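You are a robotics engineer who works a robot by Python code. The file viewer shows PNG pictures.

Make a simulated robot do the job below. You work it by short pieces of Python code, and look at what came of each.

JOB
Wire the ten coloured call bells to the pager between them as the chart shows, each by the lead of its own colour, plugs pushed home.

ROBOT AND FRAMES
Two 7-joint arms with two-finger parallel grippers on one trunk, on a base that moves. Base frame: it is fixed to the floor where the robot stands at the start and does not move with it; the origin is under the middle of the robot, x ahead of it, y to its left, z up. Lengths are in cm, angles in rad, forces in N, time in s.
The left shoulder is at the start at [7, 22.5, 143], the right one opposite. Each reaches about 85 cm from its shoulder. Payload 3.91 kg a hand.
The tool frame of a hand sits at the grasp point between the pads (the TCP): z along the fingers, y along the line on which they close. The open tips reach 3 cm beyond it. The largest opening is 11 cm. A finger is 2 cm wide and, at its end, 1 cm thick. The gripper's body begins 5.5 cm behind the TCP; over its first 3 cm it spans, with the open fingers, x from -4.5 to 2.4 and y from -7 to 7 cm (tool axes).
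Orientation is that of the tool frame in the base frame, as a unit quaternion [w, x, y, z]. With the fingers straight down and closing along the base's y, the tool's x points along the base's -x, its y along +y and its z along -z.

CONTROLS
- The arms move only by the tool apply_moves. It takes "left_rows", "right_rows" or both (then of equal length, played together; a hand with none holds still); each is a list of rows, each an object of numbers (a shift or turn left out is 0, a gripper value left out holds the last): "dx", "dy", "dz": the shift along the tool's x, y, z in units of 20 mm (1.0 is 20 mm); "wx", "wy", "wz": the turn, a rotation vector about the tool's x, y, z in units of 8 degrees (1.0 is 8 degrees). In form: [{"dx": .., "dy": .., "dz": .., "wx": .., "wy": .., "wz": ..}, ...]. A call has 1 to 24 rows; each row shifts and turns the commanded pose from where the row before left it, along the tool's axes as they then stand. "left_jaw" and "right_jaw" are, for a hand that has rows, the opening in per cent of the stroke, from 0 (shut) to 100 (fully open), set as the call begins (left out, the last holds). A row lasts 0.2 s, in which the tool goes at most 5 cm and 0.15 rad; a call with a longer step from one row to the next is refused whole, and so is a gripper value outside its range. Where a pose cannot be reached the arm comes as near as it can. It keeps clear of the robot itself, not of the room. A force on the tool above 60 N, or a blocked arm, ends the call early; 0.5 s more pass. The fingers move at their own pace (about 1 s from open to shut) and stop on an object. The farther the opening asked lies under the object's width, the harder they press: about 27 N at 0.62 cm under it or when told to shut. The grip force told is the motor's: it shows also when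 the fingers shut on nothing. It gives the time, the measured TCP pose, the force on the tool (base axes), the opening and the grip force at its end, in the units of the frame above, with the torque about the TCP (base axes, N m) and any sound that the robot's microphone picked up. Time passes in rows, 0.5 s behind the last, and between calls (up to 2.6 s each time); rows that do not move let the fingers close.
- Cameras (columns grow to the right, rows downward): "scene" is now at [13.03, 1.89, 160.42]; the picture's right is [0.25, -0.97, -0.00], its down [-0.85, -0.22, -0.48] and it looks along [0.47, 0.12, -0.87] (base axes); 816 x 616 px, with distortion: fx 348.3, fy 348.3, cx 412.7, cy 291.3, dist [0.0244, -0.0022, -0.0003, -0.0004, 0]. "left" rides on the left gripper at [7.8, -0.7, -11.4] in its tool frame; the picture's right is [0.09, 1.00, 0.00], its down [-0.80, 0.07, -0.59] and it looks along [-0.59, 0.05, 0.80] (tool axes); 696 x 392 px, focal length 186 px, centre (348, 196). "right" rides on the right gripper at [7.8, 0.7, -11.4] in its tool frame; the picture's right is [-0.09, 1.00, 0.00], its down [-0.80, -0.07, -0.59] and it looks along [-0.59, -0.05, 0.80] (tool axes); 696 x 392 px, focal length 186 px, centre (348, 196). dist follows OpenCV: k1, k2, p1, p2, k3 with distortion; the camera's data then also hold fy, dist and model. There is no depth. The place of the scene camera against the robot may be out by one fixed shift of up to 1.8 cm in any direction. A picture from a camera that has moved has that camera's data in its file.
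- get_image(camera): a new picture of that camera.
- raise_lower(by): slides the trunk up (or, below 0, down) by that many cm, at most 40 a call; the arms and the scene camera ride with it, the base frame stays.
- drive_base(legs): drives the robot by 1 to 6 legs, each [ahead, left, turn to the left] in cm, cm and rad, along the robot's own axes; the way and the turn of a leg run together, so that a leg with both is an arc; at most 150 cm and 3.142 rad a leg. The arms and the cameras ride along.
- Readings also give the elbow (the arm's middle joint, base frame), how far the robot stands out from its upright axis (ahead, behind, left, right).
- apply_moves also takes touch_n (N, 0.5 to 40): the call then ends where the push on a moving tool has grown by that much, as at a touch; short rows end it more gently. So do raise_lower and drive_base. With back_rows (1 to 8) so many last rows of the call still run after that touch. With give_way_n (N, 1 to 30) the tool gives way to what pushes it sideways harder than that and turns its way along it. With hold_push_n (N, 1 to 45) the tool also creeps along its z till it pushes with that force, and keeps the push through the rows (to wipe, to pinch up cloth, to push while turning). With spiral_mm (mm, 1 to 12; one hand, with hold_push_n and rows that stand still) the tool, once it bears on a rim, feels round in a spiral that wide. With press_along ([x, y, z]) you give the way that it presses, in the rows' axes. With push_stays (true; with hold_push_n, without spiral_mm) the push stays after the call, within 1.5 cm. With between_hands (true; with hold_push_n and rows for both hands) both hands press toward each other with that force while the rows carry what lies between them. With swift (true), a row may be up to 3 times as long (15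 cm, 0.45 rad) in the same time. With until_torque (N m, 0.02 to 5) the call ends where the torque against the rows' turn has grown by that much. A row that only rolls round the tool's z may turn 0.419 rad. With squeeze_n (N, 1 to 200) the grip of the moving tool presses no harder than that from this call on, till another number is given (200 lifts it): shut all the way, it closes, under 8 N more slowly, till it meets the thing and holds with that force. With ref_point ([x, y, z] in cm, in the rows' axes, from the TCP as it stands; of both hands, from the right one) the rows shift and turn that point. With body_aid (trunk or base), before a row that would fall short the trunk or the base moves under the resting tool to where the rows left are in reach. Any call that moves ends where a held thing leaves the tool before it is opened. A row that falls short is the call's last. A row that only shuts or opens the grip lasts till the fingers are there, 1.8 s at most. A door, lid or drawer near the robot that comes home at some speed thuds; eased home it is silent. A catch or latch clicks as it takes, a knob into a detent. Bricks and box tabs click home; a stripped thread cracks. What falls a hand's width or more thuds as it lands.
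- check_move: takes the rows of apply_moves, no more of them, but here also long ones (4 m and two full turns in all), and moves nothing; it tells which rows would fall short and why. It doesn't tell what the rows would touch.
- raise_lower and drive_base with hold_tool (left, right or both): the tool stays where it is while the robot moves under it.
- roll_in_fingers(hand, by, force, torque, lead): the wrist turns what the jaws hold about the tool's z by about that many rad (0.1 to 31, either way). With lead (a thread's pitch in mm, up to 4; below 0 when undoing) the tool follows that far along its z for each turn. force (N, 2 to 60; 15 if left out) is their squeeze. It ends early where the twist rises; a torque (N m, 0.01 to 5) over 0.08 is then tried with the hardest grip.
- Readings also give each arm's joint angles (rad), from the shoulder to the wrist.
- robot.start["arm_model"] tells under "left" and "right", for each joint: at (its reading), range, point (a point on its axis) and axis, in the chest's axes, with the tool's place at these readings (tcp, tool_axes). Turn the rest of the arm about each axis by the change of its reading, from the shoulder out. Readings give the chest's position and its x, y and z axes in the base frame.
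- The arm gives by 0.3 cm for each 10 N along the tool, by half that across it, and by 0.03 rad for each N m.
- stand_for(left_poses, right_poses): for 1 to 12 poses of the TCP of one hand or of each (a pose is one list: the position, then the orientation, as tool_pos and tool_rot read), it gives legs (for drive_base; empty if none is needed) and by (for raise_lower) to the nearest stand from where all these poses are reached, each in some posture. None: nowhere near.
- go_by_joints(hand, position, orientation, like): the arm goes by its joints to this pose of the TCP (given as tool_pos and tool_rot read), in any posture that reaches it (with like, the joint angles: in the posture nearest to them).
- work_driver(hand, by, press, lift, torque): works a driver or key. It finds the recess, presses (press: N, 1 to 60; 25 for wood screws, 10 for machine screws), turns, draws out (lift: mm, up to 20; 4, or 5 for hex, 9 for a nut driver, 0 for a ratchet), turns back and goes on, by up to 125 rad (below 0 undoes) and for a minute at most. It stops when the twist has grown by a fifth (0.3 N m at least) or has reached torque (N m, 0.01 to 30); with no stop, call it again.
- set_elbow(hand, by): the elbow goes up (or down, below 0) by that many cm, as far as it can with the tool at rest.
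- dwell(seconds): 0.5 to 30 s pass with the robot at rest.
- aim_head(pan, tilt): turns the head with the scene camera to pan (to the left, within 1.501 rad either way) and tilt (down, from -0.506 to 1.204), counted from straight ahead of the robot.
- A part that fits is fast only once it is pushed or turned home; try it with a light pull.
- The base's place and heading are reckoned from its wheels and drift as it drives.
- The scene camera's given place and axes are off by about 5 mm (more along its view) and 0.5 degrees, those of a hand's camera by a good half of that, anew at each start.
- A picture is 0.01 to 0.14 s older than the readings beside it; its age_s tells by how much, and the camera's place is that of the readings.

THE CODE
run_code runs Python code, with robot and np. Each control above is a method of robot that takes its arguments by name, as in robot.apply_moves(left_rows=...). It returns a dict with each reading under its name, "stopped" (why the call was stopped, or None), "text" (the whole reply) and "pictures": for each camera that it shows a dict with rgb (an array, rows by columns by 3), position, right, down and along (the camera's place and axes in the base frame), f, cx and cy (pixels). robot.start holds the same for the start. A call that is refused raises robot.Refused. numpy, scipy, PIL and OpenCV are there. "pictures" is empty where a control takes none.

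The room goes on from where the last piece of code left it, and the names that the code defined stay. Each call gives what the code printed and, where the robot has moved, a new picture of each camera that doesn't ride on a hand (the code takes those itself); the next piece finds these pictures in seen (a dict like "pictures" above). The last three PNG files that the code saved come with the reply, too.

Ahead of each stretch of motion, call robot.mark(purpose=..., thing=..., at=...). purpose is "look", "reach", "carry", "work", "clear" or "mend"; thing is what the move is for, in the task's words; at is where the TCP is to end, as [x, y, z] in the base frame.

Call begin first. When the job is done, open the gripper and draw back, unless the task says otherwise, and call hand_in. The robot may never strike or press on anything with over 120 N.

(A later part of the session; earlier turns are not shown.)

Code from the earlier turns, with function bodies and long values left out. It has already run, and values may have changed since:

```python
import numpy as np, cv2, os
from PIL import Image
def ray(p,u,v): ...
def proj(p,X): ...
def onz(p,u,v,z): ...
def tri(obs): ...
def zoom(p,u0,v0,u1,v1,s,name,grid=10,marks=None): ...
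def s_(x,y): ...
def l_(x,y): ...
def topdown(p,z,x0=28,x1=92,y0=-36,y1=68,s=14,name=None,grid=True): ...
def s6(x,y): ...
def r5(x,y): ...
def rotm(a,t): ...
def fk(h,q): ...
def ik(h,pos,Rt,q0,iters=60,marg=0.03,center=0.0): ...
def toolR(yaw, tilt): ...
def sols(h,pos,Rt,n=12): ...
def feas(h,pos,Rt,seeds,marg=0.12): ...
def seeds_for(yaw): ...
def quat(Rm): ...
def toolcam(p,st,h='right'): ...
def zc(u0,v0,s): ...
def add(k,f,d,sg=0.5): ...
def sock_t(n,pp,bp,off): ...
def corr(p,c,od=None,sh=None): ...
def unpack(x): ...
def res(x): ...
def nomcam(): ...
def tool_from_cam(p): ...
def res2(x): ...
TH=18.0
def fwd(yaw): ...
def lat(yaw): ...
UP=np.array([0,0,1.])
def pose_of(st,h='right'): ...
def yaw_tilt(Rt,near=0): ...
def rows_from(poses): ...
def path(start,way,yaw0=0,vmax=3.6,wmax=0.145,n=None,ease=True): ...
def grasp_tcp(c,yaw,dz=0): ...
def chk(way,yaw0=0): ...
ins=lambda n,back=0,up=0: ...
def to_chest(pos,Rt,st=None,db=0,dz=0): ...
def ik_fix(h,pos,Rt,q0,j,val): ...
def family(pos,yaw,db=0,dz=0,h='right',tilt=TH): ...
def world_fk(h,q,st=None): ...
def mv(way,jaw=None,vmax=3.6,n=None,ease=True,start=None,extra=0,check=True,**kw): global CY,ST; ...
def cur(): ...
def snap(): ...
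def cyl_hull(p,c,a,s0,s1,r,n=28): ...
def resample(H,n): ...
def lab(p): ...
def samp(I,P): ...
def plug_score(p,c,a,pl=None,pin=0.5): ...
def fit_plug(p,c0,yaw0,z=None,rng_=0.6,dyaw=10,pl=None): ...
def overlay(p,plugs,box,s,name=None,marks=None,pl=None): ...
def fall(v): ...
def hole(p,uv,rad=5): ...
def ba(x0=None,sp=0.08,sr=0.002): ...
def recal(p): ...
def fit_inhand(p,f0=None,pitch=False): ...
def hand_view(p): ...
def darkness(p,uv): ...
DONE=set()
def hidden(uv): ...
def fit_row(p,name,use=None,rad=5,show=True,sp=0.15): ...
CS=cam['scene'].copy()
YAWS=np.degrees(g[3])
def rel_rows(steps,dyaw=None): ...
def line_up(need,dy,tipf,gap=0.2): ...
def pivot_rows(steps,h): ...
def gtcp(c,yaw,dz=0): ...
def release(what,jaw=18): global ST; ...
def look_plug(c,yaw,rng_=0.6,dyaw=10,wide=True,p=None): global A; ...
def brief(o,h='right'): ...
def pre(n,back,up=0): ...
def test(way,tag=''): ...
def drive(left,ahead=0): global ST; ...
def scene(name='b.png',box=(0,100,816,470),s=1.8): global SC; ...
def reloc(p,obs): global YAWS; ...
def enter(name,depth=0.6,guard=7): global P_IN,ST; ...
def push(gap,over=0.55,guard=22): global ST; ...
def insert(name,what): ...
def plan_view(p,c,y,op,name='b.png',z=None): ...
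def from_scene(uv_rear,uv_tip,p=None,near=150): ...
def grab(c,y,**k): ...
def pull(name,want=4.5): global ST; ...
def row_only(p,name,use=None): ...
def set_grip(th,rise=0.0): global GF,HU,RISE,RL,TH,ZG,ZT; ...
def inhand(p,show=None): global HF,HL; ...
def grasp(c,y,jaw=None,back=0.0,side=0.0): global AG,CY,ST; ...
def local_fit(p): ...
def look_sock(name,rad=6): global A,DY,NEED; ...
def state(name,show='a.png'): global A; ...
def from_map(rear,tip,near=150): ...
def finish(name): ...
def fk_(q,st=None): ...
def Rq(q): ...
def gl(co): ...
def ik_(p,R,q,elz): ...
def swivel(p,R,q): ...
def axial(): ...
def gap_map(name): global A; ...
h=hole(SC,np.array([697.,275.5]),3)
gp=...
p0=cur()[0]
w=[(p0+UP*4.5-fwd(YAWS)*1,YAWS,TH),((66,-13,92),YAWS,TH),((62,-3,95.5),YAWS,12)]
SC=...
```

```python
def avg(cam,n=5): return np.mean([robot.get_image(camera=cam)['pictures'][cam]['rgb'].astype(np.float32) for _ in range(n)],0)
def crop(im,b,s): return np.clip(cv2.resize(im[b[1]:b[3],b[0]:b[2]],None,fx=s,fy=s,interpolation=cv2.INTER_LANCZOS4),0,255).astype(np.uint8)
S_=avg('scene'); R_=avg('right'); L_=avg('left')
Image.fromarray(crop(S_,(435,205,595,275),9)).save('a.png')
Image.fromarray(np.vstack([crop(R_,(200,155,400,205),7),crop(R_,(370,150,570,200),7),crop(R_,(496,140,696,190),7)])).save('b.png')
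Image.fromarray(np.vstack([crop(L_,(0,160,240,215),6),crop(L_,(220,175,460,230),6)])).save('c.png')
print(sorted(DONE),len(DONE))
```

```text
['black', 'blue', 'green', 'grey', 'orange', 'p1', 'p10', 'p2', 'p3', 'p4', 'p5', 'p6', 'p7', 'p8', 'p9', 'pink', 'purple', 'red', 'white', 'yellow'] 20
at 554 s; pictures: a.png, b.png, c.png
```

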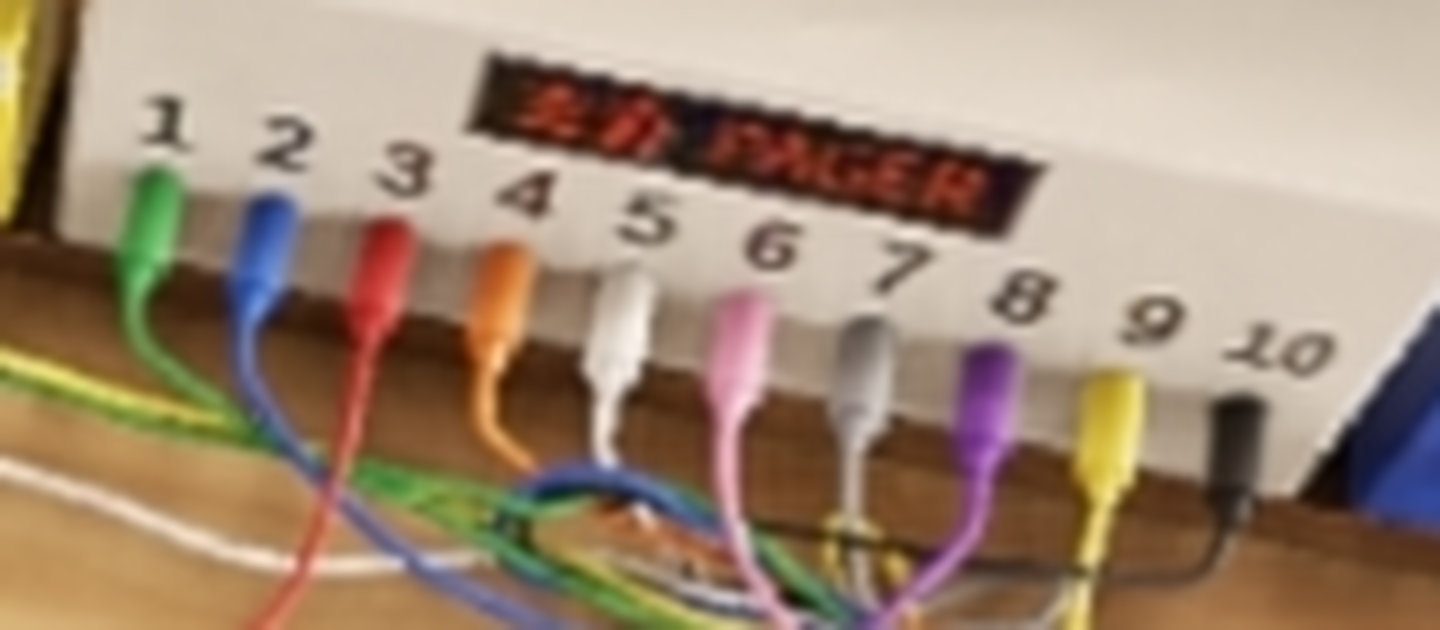

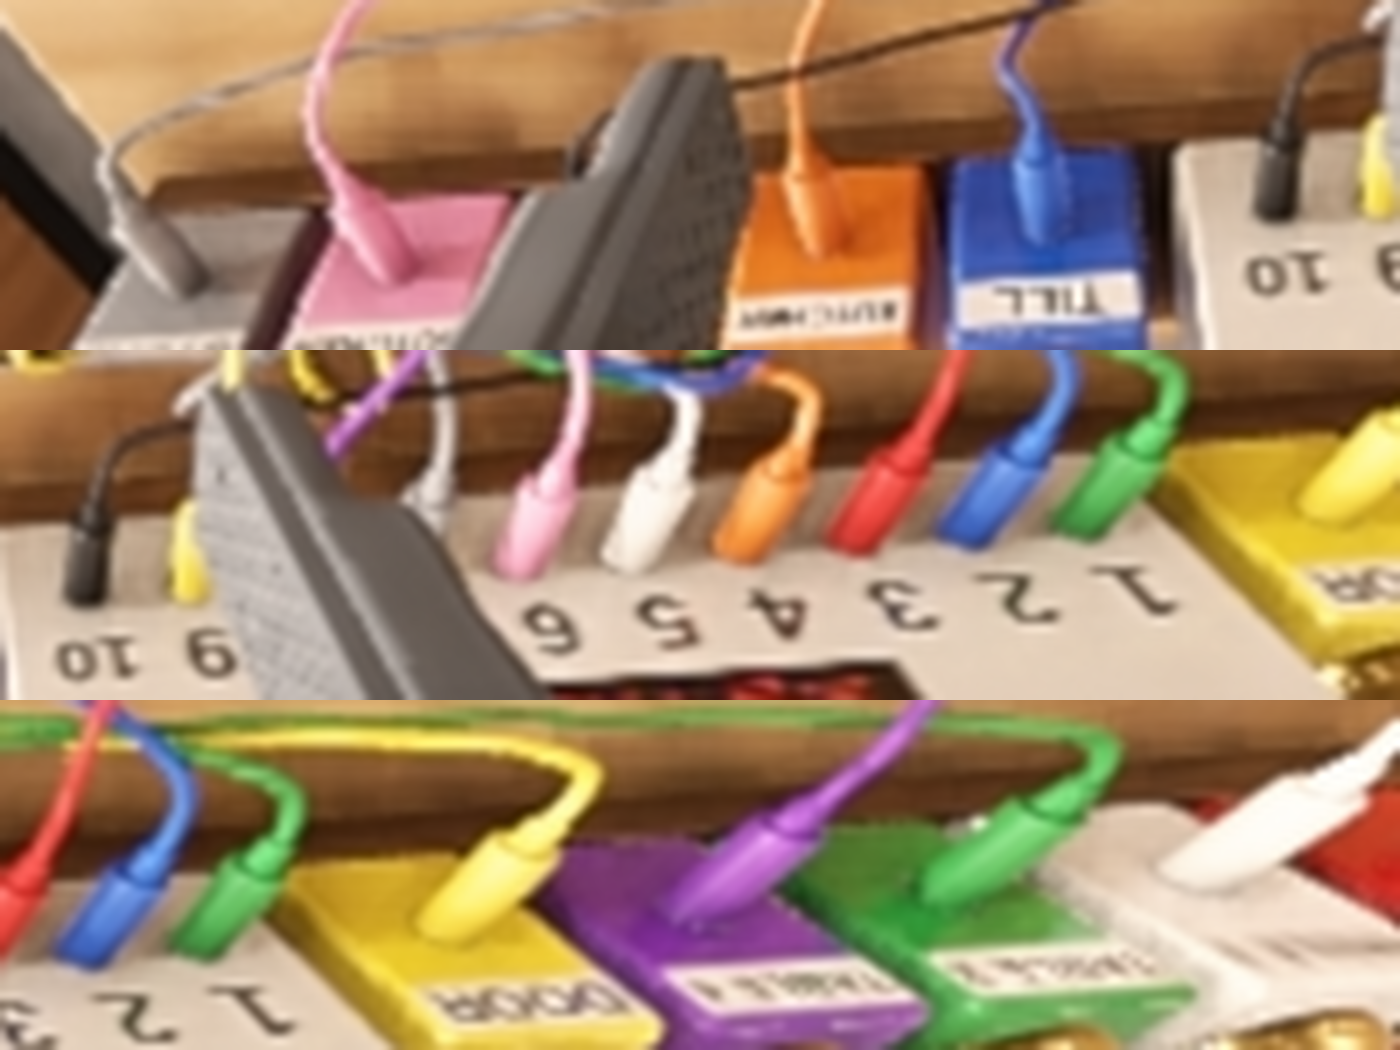

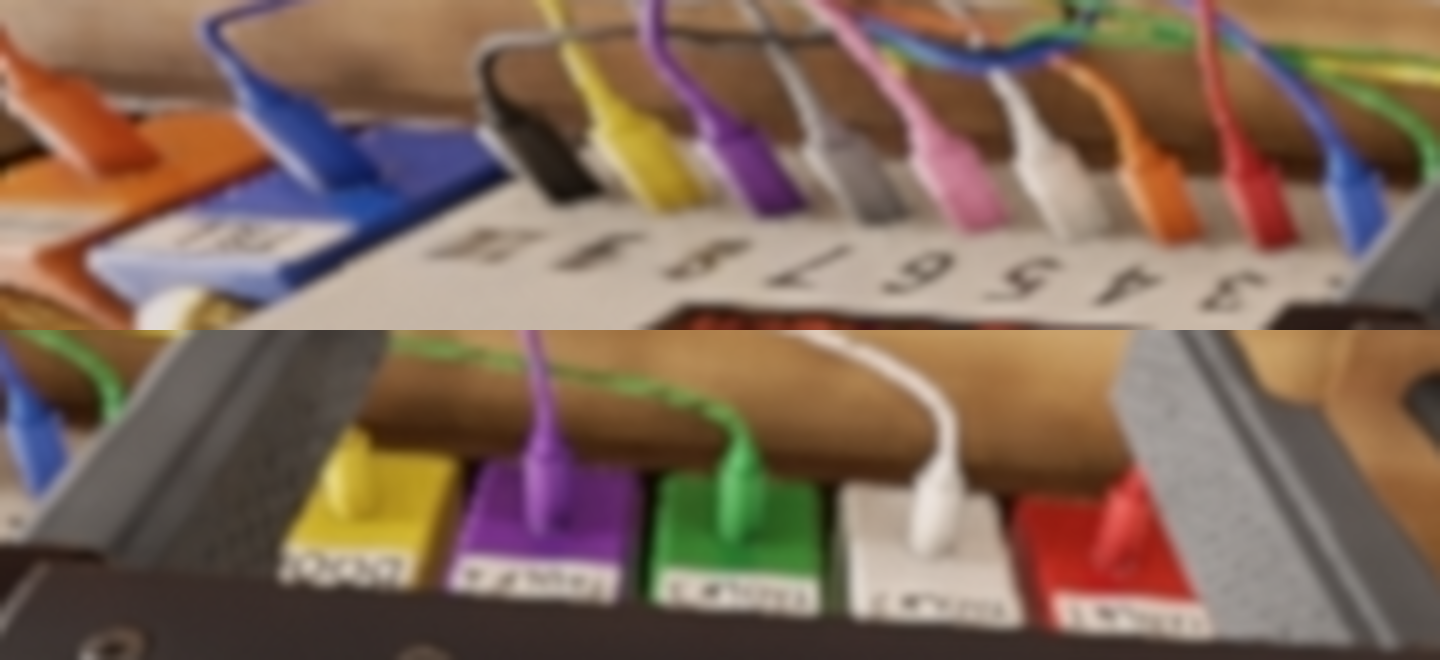

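Request:
hand_in()

```text
Handed in.
```

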